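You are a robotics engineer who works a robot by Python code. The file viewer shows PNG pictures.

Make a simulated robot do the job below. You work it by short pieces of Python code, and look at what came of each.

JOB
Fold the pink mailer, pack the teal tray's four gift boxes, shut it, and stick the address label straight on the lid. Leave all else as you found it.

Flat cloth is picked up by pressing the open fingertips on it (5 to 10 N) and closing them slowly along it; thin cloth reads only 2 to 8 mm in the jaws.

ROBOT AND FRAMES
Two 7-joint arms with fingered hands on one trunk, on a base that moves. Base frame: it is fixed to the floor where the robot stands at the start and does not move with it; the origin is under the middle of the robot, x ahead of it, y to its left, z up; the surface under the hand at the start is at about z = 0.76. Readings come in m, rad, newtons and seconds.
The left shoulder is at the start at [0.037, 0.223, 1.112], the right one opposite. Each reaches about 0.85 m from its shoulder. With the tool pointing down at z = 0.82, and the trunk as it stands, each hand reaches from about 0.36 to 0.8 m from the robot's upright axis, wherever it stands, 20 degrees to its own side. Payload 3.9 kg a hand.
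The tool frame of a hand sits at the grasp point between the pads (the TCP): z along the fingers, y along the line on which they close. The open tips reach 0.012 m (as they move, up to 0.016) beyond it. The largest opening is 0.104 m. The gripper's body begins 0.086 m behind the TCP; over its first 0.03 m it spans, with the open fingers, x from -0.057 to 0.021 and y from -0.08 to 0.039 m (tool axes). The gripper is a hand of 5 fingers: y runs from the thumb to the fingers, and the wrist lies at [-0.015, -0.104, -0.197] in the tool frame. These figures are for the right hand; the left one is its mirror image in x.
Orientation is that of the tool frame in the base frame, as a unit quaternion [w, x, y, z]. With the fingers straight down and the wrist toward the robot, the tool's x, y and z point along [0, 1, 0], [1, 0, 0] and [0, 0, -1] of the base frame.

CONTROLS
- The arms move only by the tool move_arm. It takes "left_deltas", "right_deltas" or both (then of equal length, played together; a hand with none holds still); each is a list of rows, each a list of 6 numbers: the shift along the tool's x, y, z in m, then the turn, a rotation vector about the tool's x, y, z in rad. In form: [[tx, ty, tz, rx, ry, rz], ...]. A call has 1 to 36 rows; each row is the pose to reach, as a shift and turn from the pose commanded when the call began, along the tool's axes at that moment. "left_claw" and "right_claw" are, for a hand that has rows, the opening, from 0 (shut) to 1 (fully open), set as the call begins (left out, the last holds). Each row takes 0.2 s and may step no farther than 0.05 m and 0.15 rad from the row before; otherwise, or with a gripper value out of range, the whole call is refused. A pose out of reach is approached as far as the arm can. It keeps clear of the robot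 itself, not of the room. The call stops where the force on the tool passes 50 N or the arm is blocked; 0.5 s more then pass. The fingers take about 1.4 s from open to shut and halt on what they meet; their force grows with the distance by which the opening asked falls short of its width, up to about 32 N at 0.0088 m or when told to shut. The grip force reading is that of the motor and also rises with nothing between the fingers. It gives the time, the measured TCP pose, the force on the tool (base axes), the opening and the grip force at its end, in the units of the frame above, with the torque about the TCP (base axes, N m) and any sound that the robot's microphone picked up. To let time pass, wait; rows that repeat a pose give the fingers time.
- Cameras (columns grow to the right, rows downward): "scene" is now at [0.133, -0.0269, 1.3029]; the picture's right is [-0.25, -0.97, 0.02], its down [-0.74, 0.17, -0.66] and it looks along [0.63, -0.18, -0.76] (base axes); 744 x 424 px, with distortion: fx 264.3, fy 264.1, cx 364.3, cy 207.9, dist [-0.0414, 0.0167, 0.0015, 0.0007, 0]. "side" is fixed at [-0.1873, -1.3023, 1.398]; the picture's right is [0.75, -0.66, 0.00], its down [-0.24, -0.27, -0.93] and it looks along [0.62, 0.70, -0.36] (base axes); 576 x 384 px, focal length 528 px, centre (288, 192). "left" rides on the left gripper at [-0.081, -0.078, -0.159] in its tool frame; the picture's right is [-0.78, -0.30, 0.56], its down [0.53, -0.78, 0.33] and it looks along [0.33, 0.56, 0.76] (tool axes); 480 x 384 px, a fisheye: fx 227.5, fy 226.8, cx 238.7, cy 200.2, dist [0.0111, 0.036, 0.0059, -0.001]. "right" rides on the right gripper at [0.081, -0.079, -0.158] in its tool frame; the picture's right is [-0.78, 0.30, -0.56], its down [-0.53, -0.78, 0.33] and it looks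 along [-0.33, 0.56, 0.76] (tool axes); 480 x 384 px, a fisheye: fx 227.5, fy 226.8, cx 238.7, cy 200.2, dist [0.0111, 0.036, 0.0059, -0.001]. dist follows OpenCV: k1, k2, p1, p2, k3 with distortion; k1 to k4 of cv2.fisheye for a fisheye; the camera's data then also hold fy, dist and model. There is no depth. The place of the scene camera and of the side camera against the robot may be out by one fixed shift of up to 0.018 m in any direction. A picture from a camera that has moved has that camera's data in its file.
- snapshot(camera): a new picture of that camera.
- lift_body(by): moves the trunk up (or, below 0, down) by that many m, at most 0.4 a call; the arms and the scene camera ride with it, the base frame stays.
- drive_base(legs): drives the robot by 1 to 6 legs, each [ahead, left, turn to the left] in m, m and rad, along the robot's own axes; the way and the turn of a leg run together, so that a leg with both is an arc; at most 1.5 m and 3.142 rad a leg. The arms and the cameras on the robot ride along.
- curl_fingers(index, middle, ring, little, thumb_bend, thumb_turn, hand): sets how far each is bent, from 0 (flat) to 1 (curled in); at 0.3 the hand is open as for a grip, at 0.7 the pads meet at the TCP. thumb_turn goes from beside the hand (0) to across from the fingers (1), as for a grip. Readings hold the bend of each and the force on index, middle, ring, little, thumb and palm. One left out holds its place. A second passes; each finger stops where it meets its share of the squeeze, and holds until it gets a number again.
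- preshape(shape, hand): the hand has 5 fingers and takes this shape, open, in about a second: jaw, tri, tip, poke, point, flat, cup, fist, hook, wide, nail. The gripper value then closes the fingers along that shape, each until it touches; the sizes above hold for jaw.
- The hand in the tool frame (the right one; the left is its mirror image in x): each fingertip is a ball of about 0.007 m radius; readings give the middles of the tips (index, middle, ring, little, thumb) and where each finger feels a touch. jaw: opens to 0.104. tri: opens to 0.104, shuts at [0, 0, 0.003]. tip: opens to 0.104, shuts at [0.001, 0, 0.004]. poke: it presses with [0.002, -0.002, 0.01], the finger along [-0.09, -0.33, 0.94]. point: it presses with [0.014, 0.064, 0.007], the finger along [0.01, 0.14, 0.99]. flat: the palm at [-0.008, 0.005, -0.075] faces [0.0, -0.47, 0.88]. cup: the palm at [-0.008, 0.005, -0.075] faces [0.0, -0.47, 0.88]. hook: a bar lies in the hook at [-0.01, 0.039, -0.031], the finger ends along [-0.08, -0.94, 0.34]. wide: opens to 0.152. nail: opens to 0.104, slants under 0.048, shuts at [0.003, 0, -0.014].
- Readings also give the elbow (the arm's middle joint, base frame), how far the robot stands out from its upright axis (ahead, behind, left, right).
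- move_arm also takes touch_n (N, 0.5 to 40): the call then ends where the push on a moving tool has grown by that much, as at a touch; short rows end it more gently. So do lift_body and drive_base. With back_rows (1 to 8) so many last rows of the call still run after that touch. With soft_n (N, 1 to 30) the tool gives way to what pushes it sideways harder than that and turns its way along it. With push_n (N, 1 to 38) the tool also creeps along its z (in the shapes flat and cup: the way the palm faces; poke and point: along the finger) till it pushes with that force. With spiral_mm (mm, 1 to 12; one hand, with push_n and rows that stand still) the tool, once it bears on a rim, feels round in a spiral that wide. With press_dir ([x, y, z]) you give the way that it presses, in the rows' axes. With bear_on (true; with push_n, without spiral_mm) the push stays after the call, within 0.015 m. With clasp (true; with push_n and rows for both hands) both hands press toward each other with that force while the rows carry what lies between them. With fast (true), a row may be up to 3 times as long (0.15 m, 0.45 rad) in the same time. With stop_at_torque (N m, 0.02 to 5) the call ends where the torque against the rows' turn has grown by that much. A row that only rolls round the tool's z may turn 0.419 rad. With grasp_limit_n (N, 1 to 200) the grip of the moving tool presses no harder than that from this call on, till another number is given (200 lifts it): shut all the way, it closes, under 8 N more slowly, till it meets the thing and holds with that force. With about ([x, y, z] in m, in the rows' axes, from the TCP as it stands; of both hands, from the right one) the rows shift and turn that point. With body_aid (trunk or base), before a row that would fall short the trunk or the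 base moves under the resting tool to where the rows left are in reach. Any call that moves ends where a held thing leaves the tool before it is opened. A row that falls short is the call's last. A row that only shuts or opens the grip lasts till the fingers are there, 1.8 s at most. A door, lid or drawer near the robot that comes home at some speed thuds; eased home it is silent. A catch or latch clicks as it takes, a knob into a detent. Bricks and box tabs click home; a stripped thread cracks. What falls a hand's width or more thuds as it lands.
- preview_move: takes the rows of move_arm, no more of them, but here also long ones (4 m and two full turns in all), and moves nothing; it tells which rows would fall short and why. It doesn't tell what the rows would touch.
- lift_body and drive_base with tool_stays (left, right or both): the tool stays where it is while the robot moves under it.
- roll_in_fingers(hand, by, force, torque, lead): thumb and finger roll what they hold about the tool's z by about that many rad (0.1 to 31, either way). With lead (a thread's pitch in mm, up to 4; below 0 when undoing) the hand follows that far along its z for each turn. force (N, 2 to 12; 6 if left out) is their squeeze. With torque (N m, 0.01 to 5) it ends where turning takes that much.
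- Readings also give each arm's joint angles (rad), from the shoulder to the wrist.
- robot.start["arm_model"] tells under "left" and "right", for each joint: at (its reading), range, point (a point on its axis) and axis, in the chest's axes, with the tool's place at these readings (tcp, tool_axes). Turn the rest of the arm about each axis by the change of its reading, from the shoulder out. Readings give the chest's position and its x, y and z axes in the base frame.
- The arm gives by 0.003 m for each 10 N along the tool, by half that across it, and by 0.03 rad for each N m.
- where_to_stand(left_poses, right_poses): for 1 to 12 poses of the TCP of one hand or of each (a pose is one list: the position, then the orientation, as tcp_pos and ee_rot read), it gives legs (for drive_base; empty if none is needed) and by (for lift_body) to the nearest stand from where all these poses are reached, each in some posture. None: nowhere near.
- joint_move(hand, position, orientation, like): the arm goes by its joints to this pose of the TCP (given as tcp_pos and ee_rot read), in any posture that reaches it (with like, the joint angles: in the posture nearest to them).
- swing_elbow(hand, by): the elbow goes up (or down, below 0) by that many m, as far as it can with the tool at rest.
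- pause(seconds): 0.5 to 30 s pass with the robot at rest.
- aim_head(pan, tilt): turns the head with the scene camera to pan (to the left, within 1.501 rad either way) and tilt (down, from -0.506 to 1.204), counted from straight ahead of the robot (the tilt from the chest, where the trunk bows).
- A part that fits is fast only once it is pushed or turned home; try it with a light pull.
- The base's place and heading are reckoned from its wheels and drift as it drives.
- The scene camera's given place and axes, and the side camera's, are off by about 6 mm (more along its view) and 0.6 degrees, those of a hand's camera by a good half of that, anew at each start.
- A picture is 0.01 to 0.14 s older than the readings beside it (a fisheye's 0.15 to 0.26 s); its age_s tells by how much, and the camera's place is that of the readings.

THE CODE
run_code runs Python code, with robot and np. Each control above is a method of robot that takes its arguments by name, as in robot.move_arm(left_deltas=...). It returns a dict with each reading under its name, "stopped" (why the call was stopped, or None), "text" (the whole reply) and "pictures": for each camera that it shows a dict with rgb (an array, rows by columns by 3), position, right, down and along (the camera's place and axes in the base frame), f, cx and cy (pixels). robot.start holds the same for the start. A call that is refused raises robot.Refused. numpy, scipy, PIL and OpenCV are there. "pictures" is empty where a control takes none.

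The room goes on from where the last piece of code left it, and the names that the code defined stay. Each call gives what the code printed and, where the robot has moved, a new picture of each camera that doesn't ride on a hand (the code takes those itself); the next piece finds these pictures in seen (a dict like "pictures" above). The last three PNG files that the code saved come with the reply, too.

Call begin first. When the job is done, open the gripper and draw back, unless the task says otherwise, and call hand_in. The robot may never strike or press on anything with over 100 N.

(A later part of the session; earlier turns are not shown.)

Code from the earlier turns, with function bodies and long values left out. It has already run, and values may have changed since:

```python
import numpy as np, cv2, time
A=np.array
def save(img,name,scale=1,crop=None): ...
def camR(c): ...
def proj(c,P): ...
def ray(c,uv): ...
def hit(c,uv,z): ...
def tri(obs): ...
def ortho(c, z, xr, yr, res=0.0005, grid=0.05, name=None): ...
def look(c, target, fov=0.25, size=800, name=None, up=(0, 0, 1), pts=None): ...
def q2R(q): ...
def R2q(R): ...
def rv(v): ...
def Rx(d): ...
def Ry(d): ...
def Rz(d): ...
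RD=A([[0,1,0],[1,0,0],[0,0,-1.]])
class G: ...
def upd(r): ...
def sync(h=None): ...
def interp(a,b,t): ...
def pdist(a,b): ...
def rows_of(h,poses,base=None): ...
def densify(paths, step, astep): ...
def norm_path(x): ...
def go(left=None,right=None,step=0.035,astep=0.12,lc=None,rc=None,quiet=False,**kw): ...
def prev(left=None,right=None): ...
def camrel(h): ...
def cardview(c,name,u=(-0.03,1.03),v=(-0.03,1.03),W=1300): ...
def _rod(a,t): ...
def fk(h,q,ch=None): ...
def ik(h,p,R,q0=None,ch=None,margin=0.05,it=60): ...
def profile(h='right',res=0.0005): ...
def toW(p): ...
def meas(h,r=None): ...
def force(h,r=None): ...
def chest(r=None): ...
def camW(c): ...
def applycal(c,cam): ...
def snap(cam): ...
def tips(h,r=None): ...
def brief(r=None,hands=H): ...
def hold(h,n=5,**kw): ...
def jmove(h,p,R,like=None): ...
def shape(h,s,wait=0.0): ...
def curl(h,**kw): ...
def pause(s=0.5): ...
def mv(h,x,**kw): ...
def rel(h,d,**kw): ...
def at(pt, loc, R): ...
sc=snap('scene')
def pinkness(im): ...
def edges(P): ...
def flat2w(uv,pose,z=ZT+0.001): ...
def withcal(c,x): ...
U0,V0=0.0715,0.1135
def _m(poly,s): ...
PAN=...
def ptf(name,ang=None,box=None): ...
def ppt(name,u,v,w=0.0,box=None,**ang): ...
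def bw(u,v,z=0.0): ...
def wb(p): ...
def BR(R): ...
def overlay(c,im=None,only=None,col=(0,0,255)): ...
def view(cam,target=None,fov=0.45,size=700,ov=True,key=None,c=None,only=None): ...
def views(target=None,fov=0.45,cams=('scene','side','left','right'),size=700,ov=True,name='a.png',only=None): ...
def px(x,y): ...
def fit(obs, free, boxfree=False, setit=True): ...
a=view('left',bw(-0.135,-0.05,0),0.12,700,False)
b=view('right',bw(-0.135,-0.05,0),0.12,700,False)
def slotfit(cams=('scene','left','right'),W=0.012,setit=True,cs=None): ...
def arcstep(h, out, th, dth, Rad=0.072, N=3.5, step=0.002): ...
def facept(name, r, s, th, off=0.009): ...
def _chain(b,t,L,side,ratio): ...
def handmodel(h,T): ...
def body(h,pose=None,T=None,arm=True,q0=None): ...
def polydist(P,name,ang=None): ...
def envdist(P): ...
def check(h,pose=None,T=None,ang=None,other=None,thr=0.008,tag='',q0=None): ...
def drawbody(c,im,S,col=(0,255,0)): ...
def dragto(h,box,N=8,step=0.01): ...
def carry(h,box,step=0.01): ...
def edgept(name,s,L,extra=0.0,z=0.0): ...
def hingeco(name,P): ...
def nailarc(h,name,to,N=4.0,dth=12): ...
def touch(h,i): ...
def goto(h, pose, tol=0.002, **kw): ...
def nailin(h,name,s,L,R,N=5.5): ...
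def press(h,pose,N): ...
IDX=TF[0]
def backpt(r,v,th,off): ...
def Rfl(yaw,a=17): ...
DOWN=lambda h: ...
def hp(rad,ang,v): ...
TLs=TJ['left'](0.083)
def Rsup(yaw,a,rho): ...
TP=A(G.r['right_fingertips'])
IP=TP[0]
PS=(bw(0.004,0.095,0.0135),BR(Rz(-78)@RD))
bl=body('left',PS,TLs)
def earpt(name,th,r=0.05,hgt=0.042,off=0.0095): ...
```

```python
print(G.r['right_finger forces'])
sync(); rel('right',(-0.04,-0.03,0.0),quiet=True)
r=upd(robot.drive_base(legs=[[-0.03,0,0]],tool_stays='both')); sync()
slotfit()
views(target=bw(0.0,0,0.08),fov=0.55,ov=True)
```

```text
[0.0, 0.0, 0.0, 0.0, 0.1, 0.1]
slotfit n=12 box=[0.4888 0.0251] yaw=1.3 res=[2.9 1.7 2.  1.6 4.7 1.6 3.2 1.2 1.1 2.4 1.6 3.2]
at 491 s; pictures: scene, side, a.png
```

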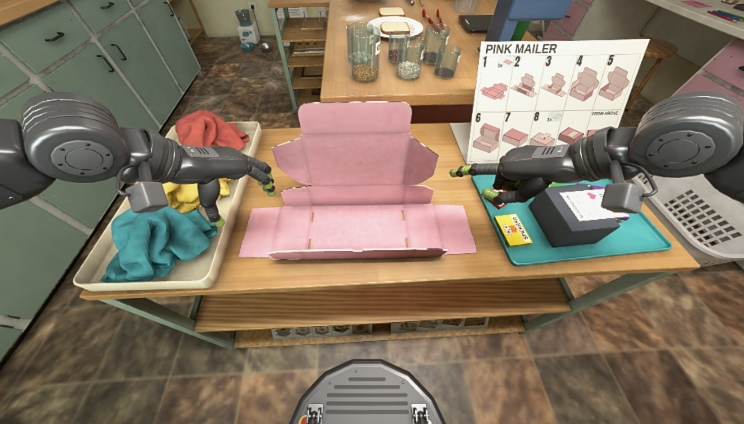

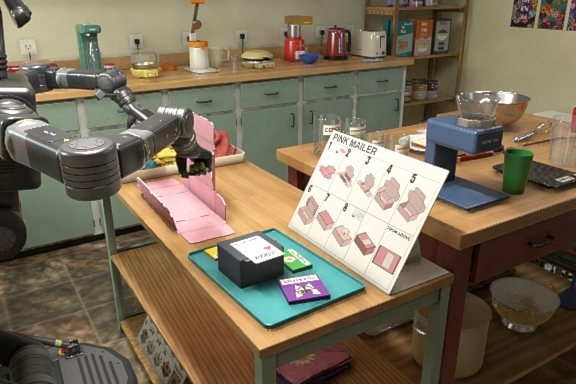

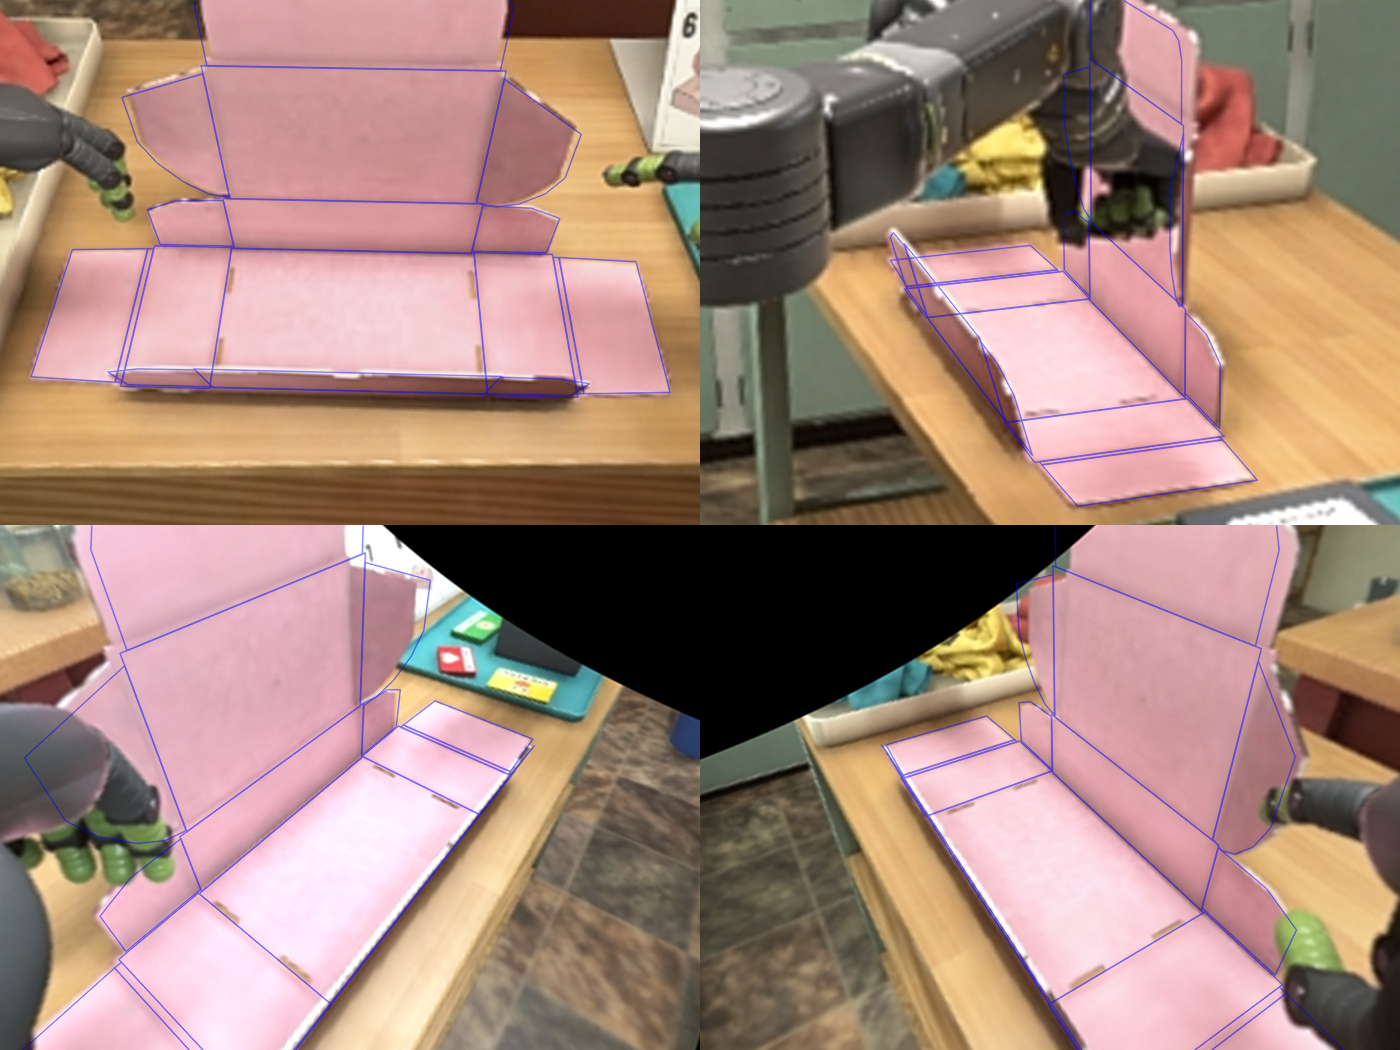

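```python
lib8 = r'''
def clear(h,poses,T=None,ok=(),thr=0.004,other=True,verbose=True):
    D=densify({h:norm_path(poses)},0.012,0.1)[h]; worst={}; q=None; ob=body('left' if h=='right' else 'right') if other else None
    for P in D:
        S,N,(q,e1,e2)=body(h,P,T,q0=q); E=envdist(S[:,:3])
        for n in PAN: E[n]=polydist(S[:,:3],n)
        if ob is not None: E['other']=(np.linalg.norm(S[:,None,:3]-ob[0][None,:,:3],axis=-1)-ob[0][None,:,3]).min(1)-0.01
        for k,d in E.items():
            d=d-S[:,3]; i=d.argmin()
            if d[i]<worst.get(k,(1,))[0]: worst[k]=(d[i],N[i])
        if e1>0.004 or e2>0.05: worst['reach']=(-max(e1,e2*0.1),'ik')
    bad={k:v for k,v in worst.items() if v[0]<thr and k not in ok}
    if verbose or bad: print('clear',h,', '.join('%s-%s %.0f'%(k,v[1],v[0]*1000) for k,v in sorted(worst.items(),key=lambda x:x[1][0]) if v[0]<0.015))
    return not bad
def safe(h,poses,ok=(),thr=0.004,T=None,**kw):
    if not clear(h,poses,T=T,ok=ok,thr=thr,verbose=False): raise RuntimeError('path not clear')
    return goto(h,poses,**kw)
def unpress(h,dz=0.03):
    sync(h); mv(h,(G.cmd[h][0]+A([0,0,dz]),G.cmd[h][1]),quiet=True,step=0.008); sync(h)
def press(h,pose,N,ok=('base','table','oL','oR')):
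    safe(h,(pose[0]+A([0,0,0.015]),pose[1]),ok=ok,thr=0.002); mv(h,(pose[0]+A([0,0,0.003]),pose[1]),quiet=True)
    r=hold(h,8,push_n=N,bear_on=True,press_dir=DOWN(h)); sync(h); brief(hands=[h]); assert not r['stopped']
'''
open('/workdir/runs/start0/lib8.py','w').write(lib8); exec(lib8)
G.ang.update(B=90,lid=-2)
PS=(bw(0.000,0.095,0.0135),BR(Rz(-78)@RD))
safe('left',(PS[0]+A([0,0,0.10]),PS[1]))
press('left',PS,18)
slotfit()
Rp=Rfl(25,3)
safe('right',[at(bw(-0.12,-0.10,0.13),IP,Rfl(30,3)),at(facept('F',0.062,0.02,62),IP,Rp)])
mv('right',[at(facept('F',0.060,0.02,t),IP,Rp) for t in (75,85,95,105,115,124,131)],step=0.01)
print(wb(tips('right')[0]))
G.ang['F']=126
views(target=bw(-0.04,0,0.04),fov=0.45,ov=True)
```

```text
t=497.3 stopped=None
 left p=[0.4893 0.1193 0.7748] F=[-2.5  1.4 16.3] w=0.0833 ff=[0.0, 11.7, 0.1, 0.0, 6.1, 0.0]
  left_mean force: [-1.08, 0.93, 14.41] | left_still pressing with: 18 | left_touch: [-, [0.0082, 0.0474, 0.0123], -, -, [-0.0029, -0.055, 0.01]] | right_mean force: [-0.03, 0.08, -0.04]
slotfit n=10 box=[0.487  0.0254] yaw=1.3 res=[3.6 2.2 3.  2.2 1.5 3.4 0.5 1.9 2.1 2.3]
clear right reach-ik -10, F-index3 13
Traceback (most recent call last):
  File "code68", line 32, in <module>
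    safe('right',[at(bw(-0.12,-0.10,0.13),IP,Rfl(30,3)),at(facept('F',0.062,0.02,62),IP,Rp)])
    ~~~~^^^^^^^^^^^^^^^^^^^^^^^^^^^^^^^^^^^^^^^^^^^^^^^^^^^^^^^^^^^^^^^^^^^^^^^^^^^^^^^^^^^^^
RuntimeError: path not clear
at 497 s; pictures: scene, side
```

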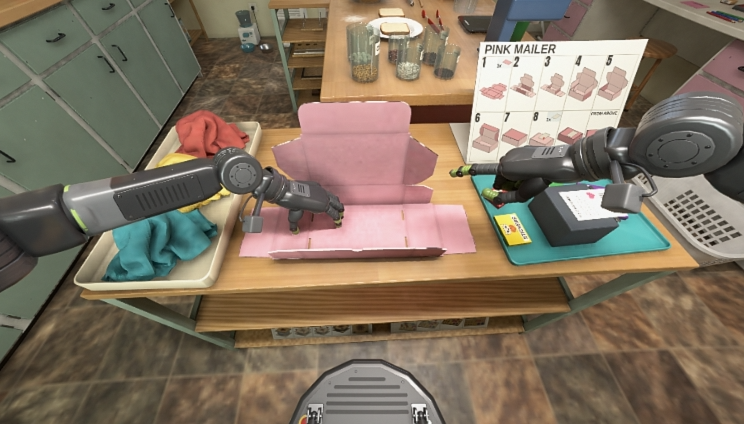

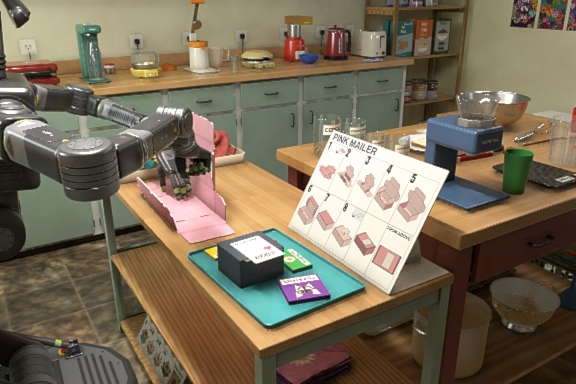

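```python
Rp=Rfl(35,8)
pth=[at(bw(-0.09,-0.21,0.11),IP,Rfl(45,8)),at(bw(-0.11,-0.10,0.10),IP,Rfl(40,8)),at(facept('F',0.062,0.0,62),IP,Rp)]
print(clear('right',pth)); prev(right=pth)
```

```text
clear right reach-ik -9, F-index3 11
False
right hand would fall short: row 2, 3 (row 2: joint 4 at its end (1 is at the shoulder); short by 0.065 m and 0.052 rad; another posture of the arm reaches the last pose; with body_aid the robot looks for a place from which the rows are in reach)
right fingertips at the last pose, as now bent (base frame): [[0.463, 0.09, 0.81], [0.374, 0.026, 0.828], [0.378, 0.011, 0.834], [0.381, 0.0, 0.837], [0.401, 0.069, 0.804]]
at 497 s; pictures: scene, side
```

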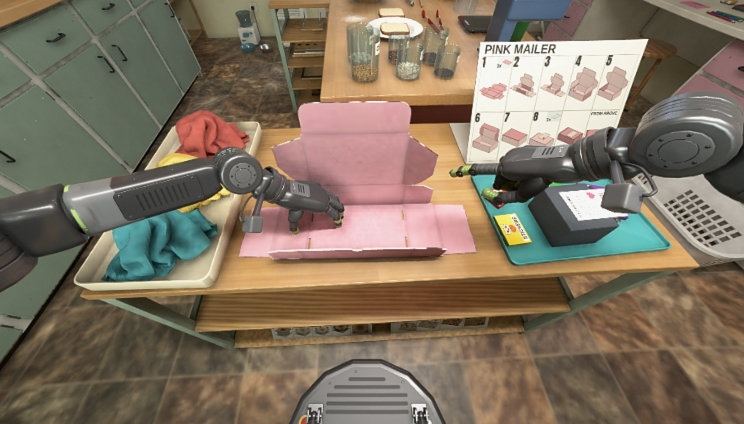

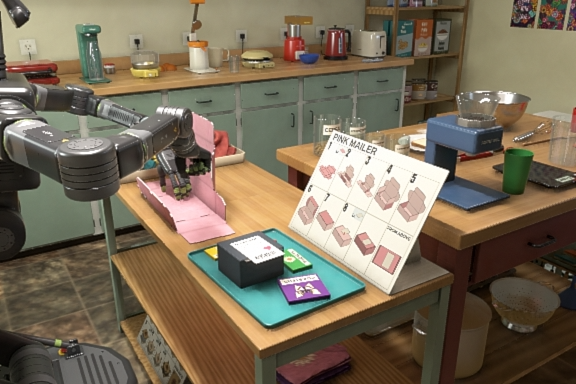

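```python
unpress('left',0.025)
r=upd(robot.lift_body(by=0.06,tool_stays='both')); sync(); print(chest()[0])
press('left',PS,18)
slotfit()
pth=[at(bw(-0.08,-0.21,0.105),IP,Rfl(45,8)),at(bw(-0.11,-0.10,0.085),IP,Rfl(40,8)),at(facept('F',0.062,0.0,62),IP,Rp)]
safe('right',pth)
mv('right',[at(facept('F',0.060,0.0,t),IP,Rp) for t in (75,85,95,105,115,124,131)],step=0.01)
print(wb(tips('right')[0]))
G.ang['F']=126
views(target=bw(-0.04,0,0.04),fov=0.45,ov=True)
```

```text
!! left off by 0.0115 m 0.017 rad
[0.004  0.0005 1.1776]
t=503.7 stopped=None
 left p=[0.4872 0.1187 0.7739] F=[-2.1  3.2 18.5] w=0.0838 ff=[0.0, 13.3, 0.0, 0.0, 5.4, 0.0]
  left_mean force: [-1.14, 1.98, 14.51] | left_still pressing with: 18 | left_touch: [-, [0.008, 0.0496, 0.0118], -, -, [-0.0051, -0.0557, 0.0107]] | right_mean force: [0.01, -0.17, -0.09]
slotfit n=9 box=[0.4871 0.0248] yaw=1.2 res=[1.6 1.9 1.9 1.4 3.8 1.4 1.9 2.7 2.8]
t=511.2 stopped=None
 right p=[ 0.3813 -0.0391  0.7714] F=[-2.7  1.2  2.4] w=0.0513 ff=[3.8, 0.1, 0.0, 0.0, 0.0, 0.1]
  left_still pressing with: 18 | left_touch: [[-0.0103, 0.0497, 0.0116], [0.0079, 0.049, 0.0118], -, -, [-0.0026, -0.0546, 0.0109]] | right_touch: [[0.0093, 0.1013, -0.0223], -, -, -, -]
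[-0.0398  0.0015  0.0506]
at 511 s; pictures: scene, side, a.png
```

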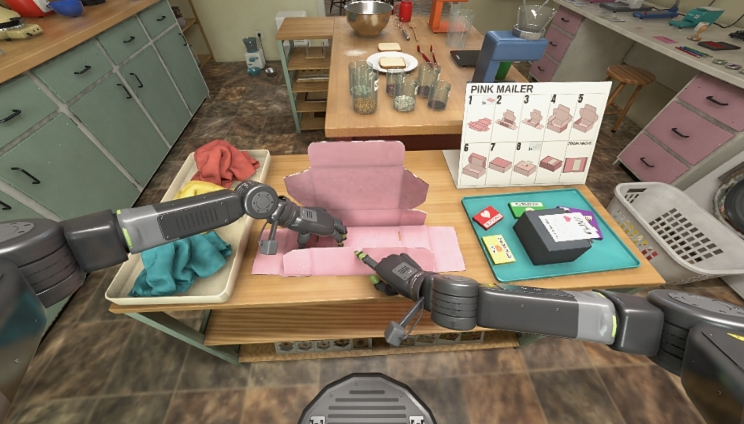

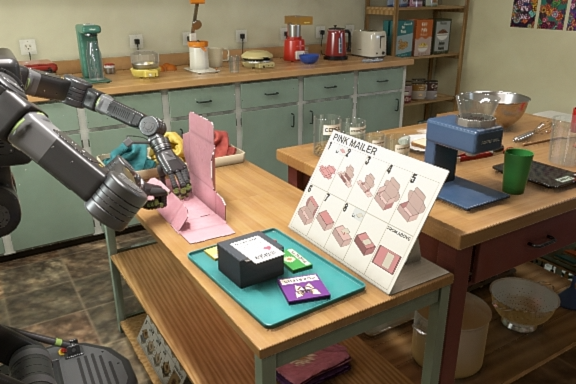

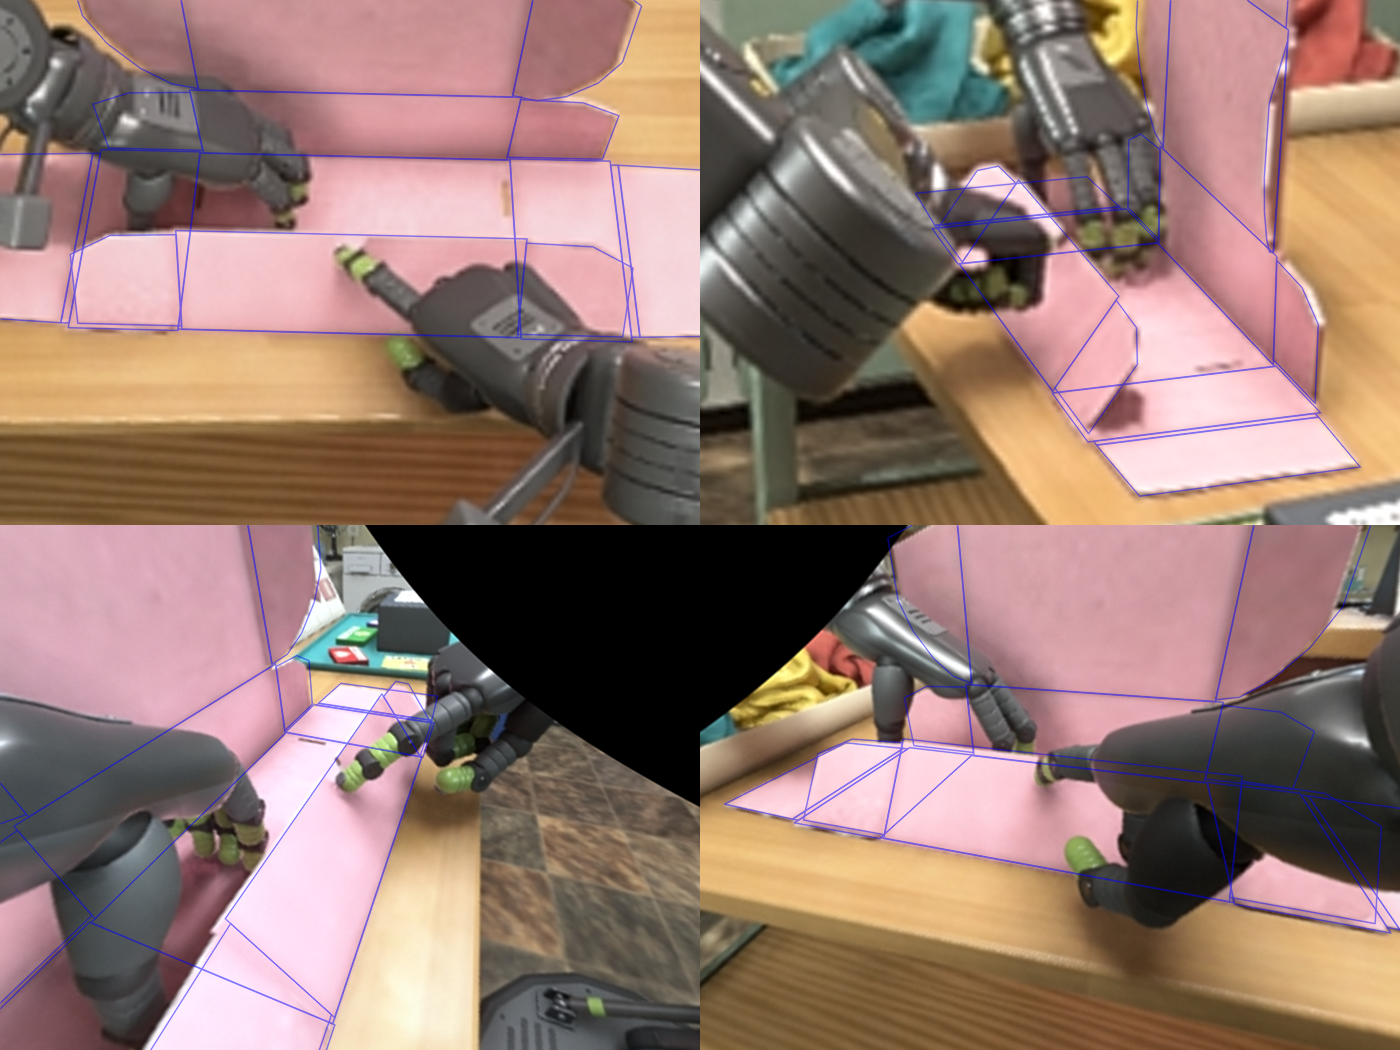

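```python
mv('right',at(facept('F',0.059,0.0,134),IP,Rp),quiet=True)
mv('right',[at(facept('F',0.060,0.0,t),IP,Rp) for t in (120,105,90,72)],step=0.01,quiet=True)
G.ang['F']=87
safe('right',[at(bw(-0.11,-0.10,0.07),IP,Rfl(40,8)),at(earpt('eFR',-15),IP,Rfl(45,5))])
slotfit()
views(target=bw(-0.04,-0.05,0.04),fov=0.45,ov=True)
```

```text
slotfit n=4 box=[0.4906 0.0255] yaw=0.1 res=[1.8 1.5 1.5 1. ]
at 518 s; pictures: scene, side, a.png
```

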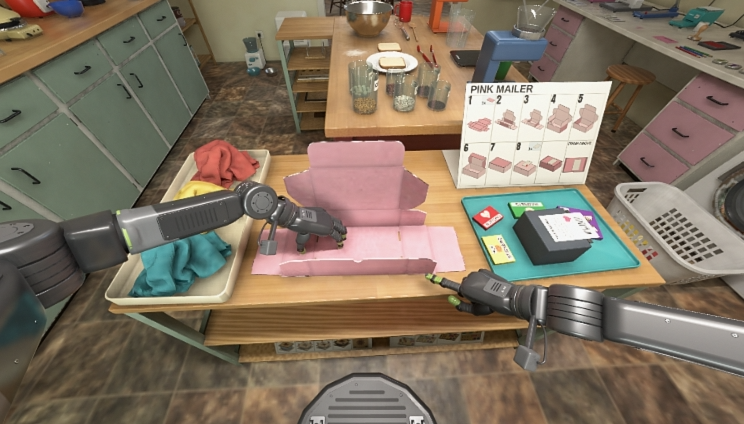

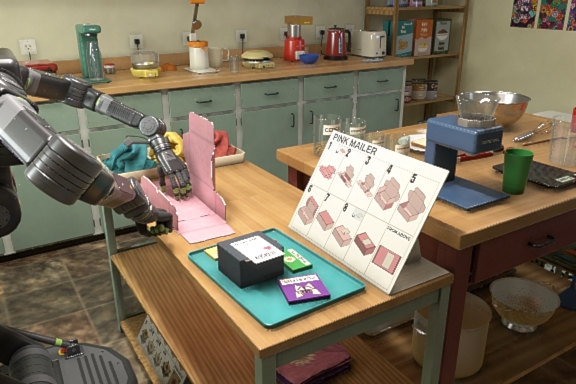

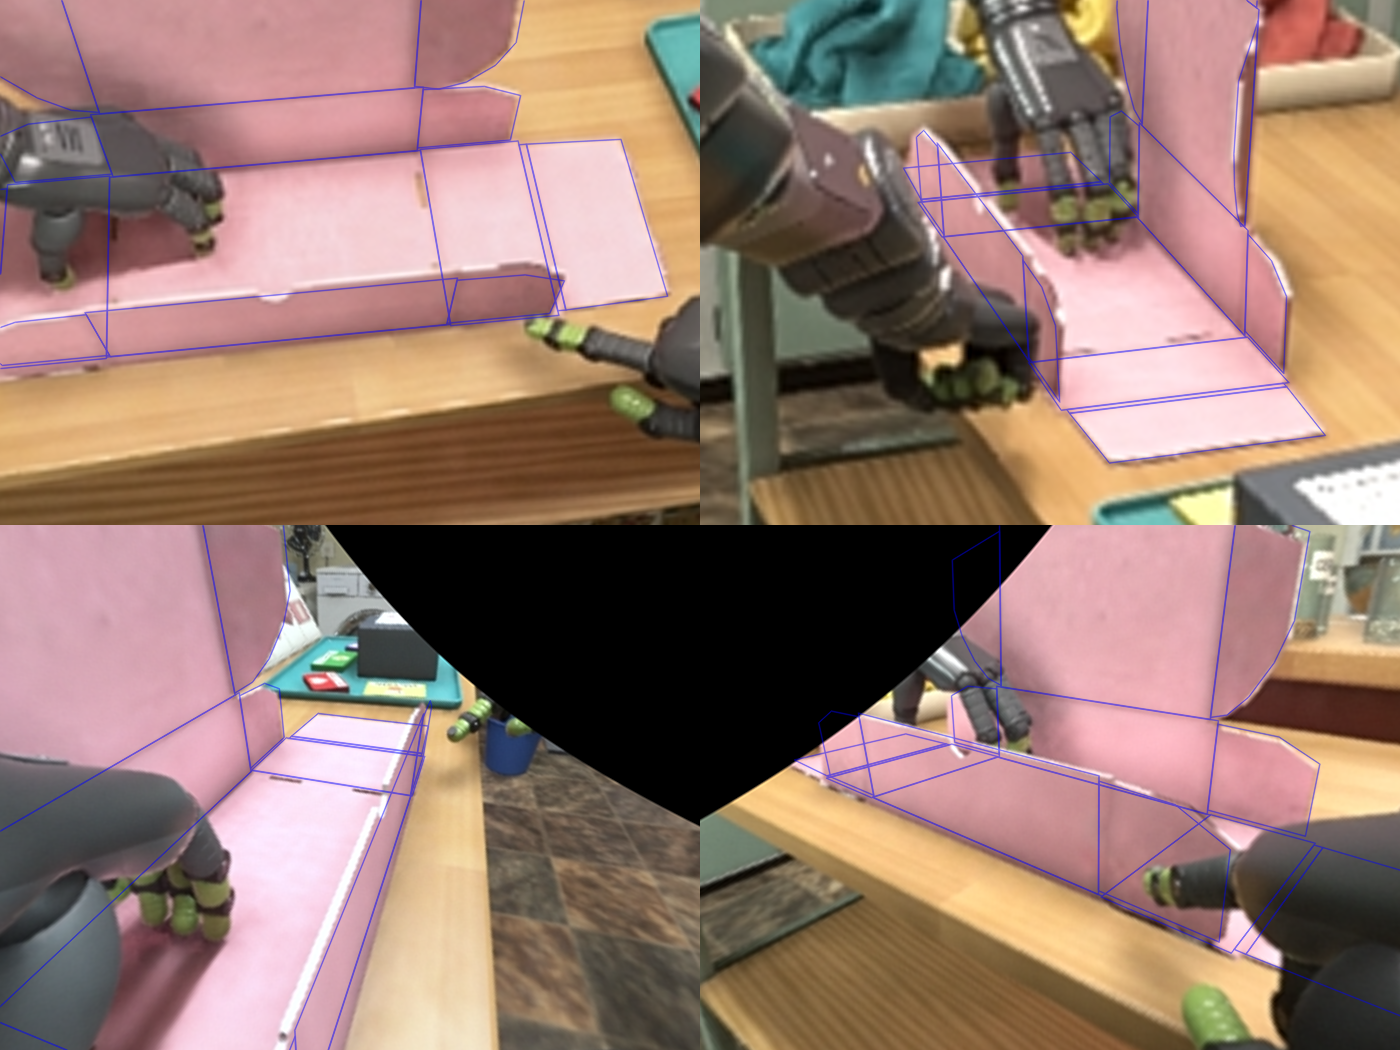

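```python
fit([('F',-0.133,0,273,302),('F',-0.133,0,384,815),('F',-0.1424,0.111,283,1038)],['F'])
Rq=Rfl(75,-5)
safe('right',[at(bw(-0.09,-0.15,0.10),IP,Rfl(55,0)),at(bw(-0.05,-0.07,0.10),IP,Rq),at(facept('F',0.058,-0.06,92,-0.018),IP,Rq)],thr=0.001)
for t in (88,84,80,76):
    mv('right',at(facept('F',0.058,-0.06,t,-0.0095),IP,Rq),step=0.004,quiet=True); print(t,G.r['right_finger forces'],wb(tips('right')[0]))
a=view('left',bw(-0.0715,0,0.04),0.25,700,True)
mv('right',at(facept('F',0.058,-0.06,92,-0.018),IP,Rq),step=0.004,quiet=True)
b=view('left',bw(-0.0715,0,0.04),0.25,700,True); save(np.hstack([a,b]),'a.png'); G.mos=(('left','left'),700)
```

```text
fit {'F': np.float64(88.4)} [0.4906 0.0255 0.0019] res [  0.5  -3.    1.   -4.9   4.7 -10.6]
clear right eFR-thumb3 -9, F-thumb3 3
Traceback (most recent call last):
  File "code72", line 4, in <module>
    safe('right',[at(bw(-0.09,-0.15,0.10),IP,Rfl(55,0)),at(bw(-0.05,-0.07,0.10),IP,Rq),at(facept('F',0.058,-0.06,92,-0.018),IP,Rq)],thr=0.001)
    ~~~~^^^^^^^^^^^^^^^^^^^^^^^^^^^^^^^^^^^^^^^^^^^^^^^^^^^^^^^^^^^^^^^^^^^^^^^^^^^^^^^^^^^^^^^^^^^^^^^^^^^^^^^^^^^^^^^^^^^^^^^^^^^^^^^^^^^^^^
RuntimeError: path not clear
at 518 s; pictures: none, as the robot has not moved
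```

```python
G.ang['F']=89
def earpath(name,L,a,sg=1): return [at(earpt(name,th),IP*A([sg,1,1]),Rfl(sg*yaw,a)) for th,yaw in L]
mv('right',earpath('eFR',[(0,45),(15,46),(30,48),(45,52)],5),step=0.008,astep=0.06)
mv('right',earpath('eFR',[(60,56),(75,61),(90,66),(105,71),(118,76),(128,78)],5),step=0.008,astep=0.06)
G.ang['eFR']=120
views(target=bw(-0.04,-0.09,0.04),fov=0.35,ov=True)
```

```text
t=519.9 stopped=None
 right p=[ 0.3965 -0.2092  0.772 ] F=[-4.8 -5.6  3.3] w=0.0487 ff=[7.8, 0.0, 0.0, 0.0, 0.0, 0.0]
  left_still pressing with: 18 | left_touch: [[-0.0092, 0.051, 0.0113], [0.007, 0.0484, 0.0113], -, -, [-0.0041, -0.0557, 0.0105]] | right_touch: [[0.0105, 0.1029, -0.0207], -, -, -, -]
t=523.1 stopped=None
 right p=[ 0.4583 -0.1632  0.7703] F=[ -0.  -18.8   7.3] w=0.0464 ff=[18.6, 0.0, 0.1, 0.1, 0.1, 0.0]
  left_still pressing with: 18 | left_touch: [[-0.0093, 0.0489, 0.0115], [0.0065, 0.0438, 0.0115], -, -, [-0.003, -0.0578, 0.0096]] | right_touch: [[0.007, 0.0992, -0.0176], -, -, -, -]
at 524 s; pictures: scene, side, a.png
```

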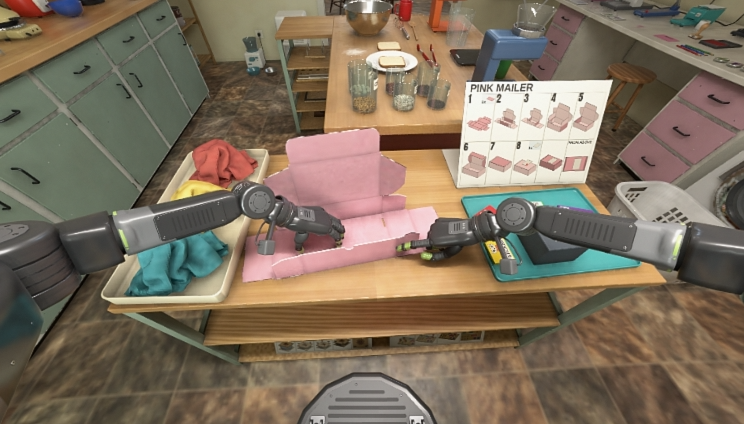

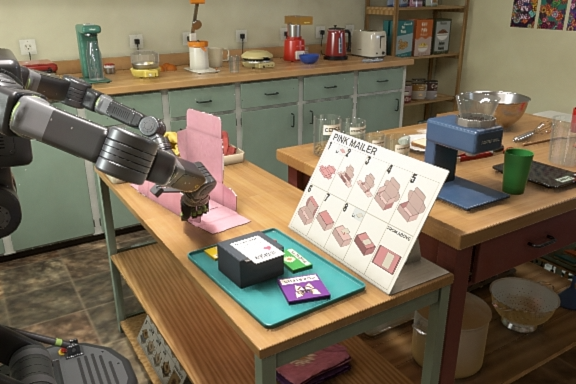

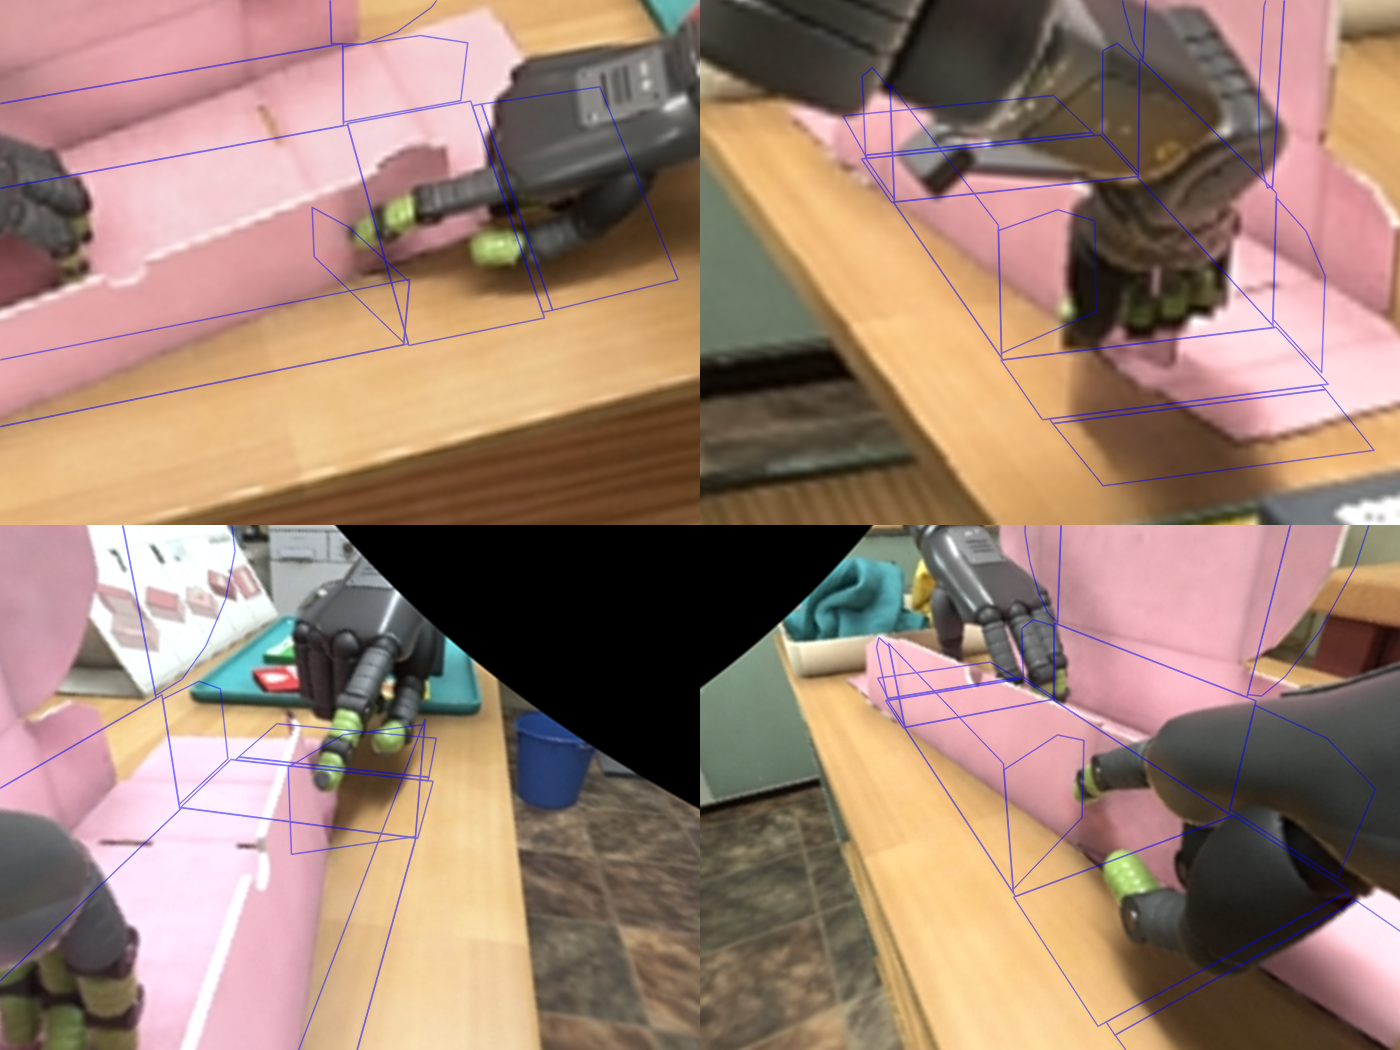

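```python
sync('right')
rel('right',(-0.012,-0.02,0.0),step=0.004); rel('right',(-0.03,-0.02,0.02),quiet=True)
brief()
views(target=A([0.50,0.0,0.80]),fov=0.55,ov=False)
```

```text
t=526.2 stopped=None
 right p=[ 0.4447 -0.1791  0.7691] F=[0.5 0.3 0.3] w=0.0509 ff=[0.0, 0.0, 0.0, 0.1, 0.0, 0.1]
  left_still pressing with: 18 | left_touch: [[-0.0092, 0.052, 0.0114], [0.0084, 0.0448, 0.0118], -, -, [-0.0034, -0.0574, 0.0096]]
!! right off by 0.0068 m 0.033 rad
t=527.2 stopped=None
 left p=[0.4902 0.119  0.7738] F=[-0.   2.9 18.9] w=0.0799 ff=[2.1, 10.0, 0.0, 0.1, 6.3, 0.1]
 right p=[ 0.4126 -0.1976  0.7895] F=[-0.6  0.4  0. ] w=0.0509 ff=[0.0, 0.0, 0.1, 0.1, 0.0, 0.0]
  left_still pressing with: 18 | left_touch: [[-0.0088, 0.052, 0.0108], [0.0077, 0.045, 0.0106], -, -, [-0.0027, -0.0562, 0.0101]]
at 527 s; pictures: scene, side, a.png
```

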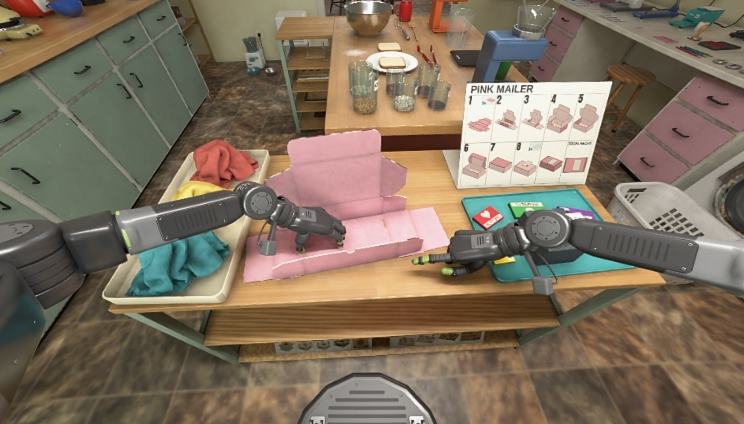

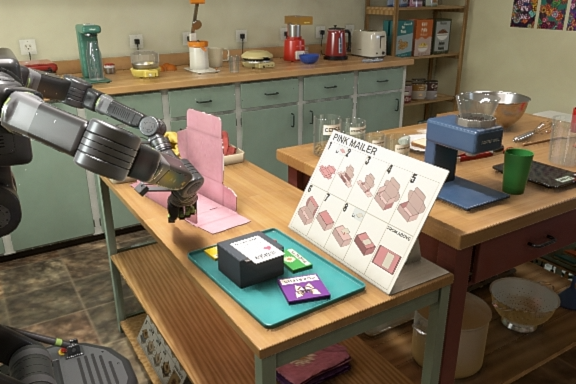

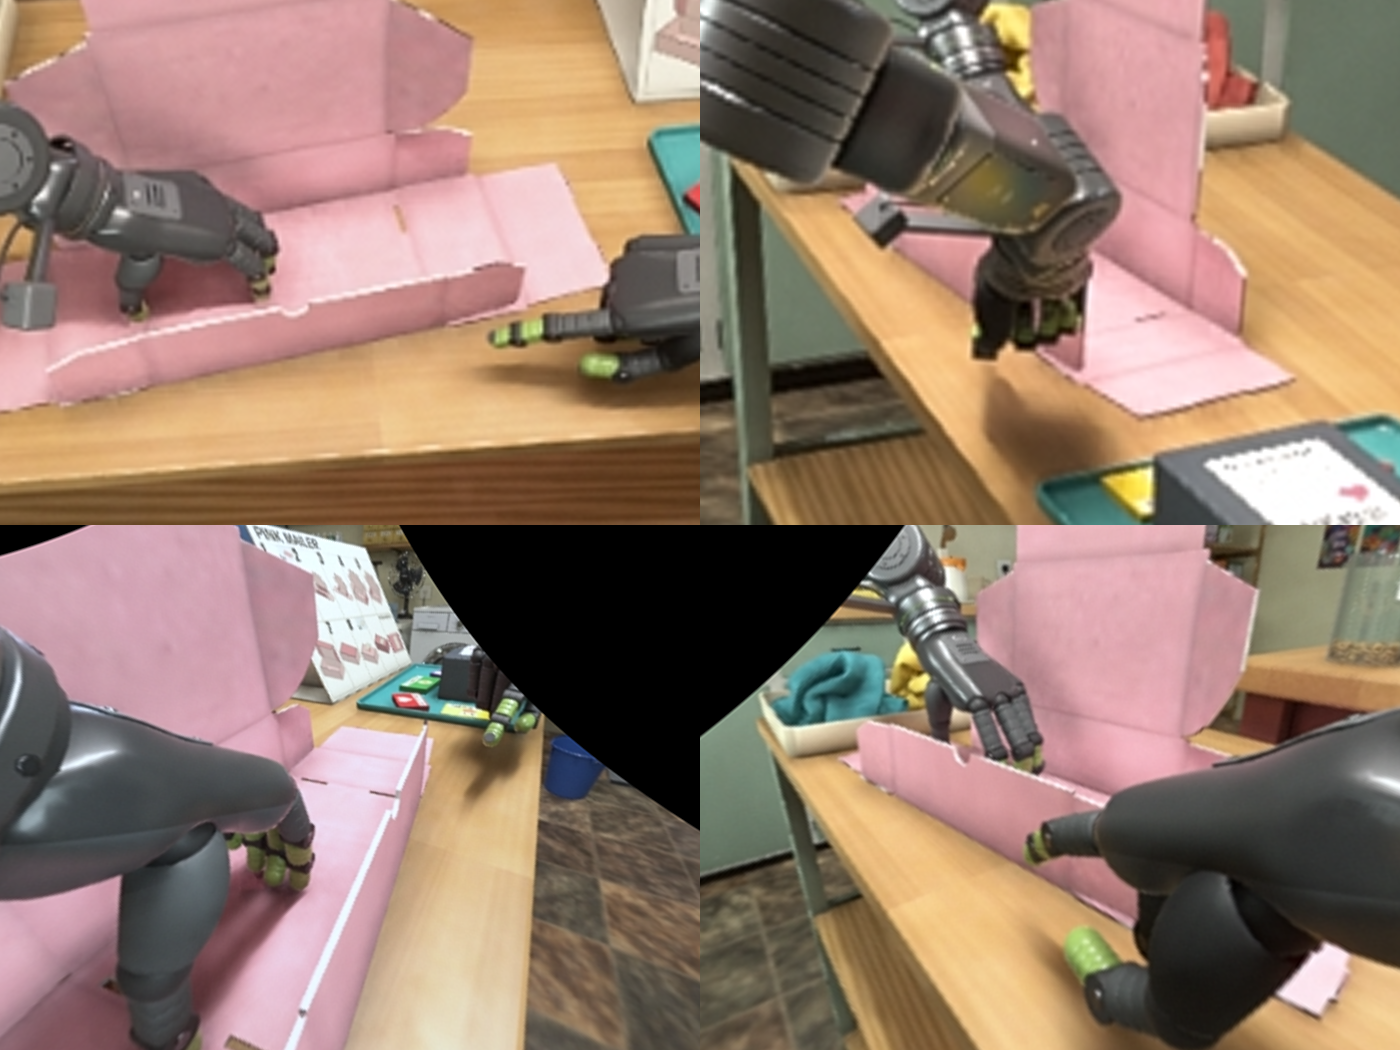

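```python
unpress('left',0.03); rel('left',(-0.005,0.0,0.07),quiet=True); 
goto('left',(A([0.42,0.24,0.95]),Rz(-45)@RD)); goto('right',(A([0.40,-0.22,0.93]),Rz(45)@RD))
G.box=A([0.52,0.05,0.25])
sc2=snap('scene')
a=ortho(applycal(sc,'scene') if 'raw' not in sc else withcal(sc,G.cal['scene']),0.785,(0.3,0.95),(0.2,0.7),res=0.001); b=ortho(sc2,0.785,(0.3,0.95),(0.2,0.7),res=0.001); save(np.hstack([a,b]),'b.png')
views(target=A([0.52,0.05,0.80]),fov=0.6,ov=True)
```

```text
t=528.2 stopped=stopped in row 4 (left hand): the held thing left the tool; the commanded pose is now the measured one
 left p=[0.4885 0.1212 0.7771] F=[0.9 0.5 0.5] w=0.0837 ff=[0.1, 0.0, 0.0, 0.0, 0.1, 0.1]
  stopped in row 4 (left hand): the held thing left the tool; the commanded pose is now the measured one
Traceback (most recent call last):
  File "code75", line 2, in <module>
    unpress('left',0.03); rel('left',(-0.005,0.0,0.07),quiet=True);
    ~~~~~~~^^^^^^^^^^^^^
RuntimeError: stopped
at 528 s; pictures: scene, side
```

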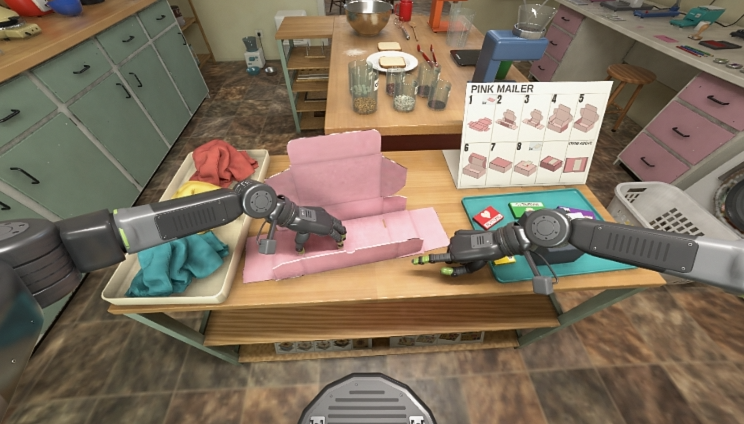

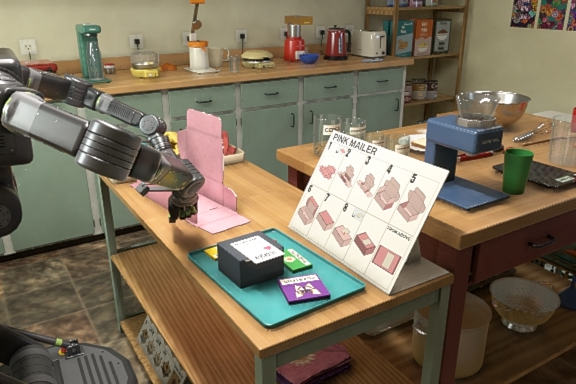

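```python
def unpress(h,dz=0.03):
    sync(h); tgt=(G.cmd[h][0]+A([0,0,dz]),G.cmd[h][1])
    try: mv(h,tgt,quiet=True,step=0.008)
    except RuntimeError:
        if 'held thing left' not in G.r['stopped']: raise
    sync(h); mv(h,tgt,quiet=True,step=0.008)
unpress('left',0.03); rel('left',(-0.005,0.0,0.07),quiet=True); 
goto('left',(A([0.42,0.22,0.97]),Rz(-45)@RD)); goto('right',(A([0.42,-0.22,0.93]),Rz(45)@RD))
G.box=A([0.52,0.05,0.25])
sc2=snap('scene')
a=ortho(withcal(sc,G.cal['scene']),0.785,(0.3,0.95),(0.2,0.7),res=0.001); b=ortho(sc2,0.785,(0.3,0.95),(0.2,0.7),res=0.001); save(np.hstack([a,b]),'b.png')
views(target=A([0.52,0.05,0.80]),fov=0.6,ov=True)
```

```text
at 536 s; pictures: scene, side, b.png, a.png
```

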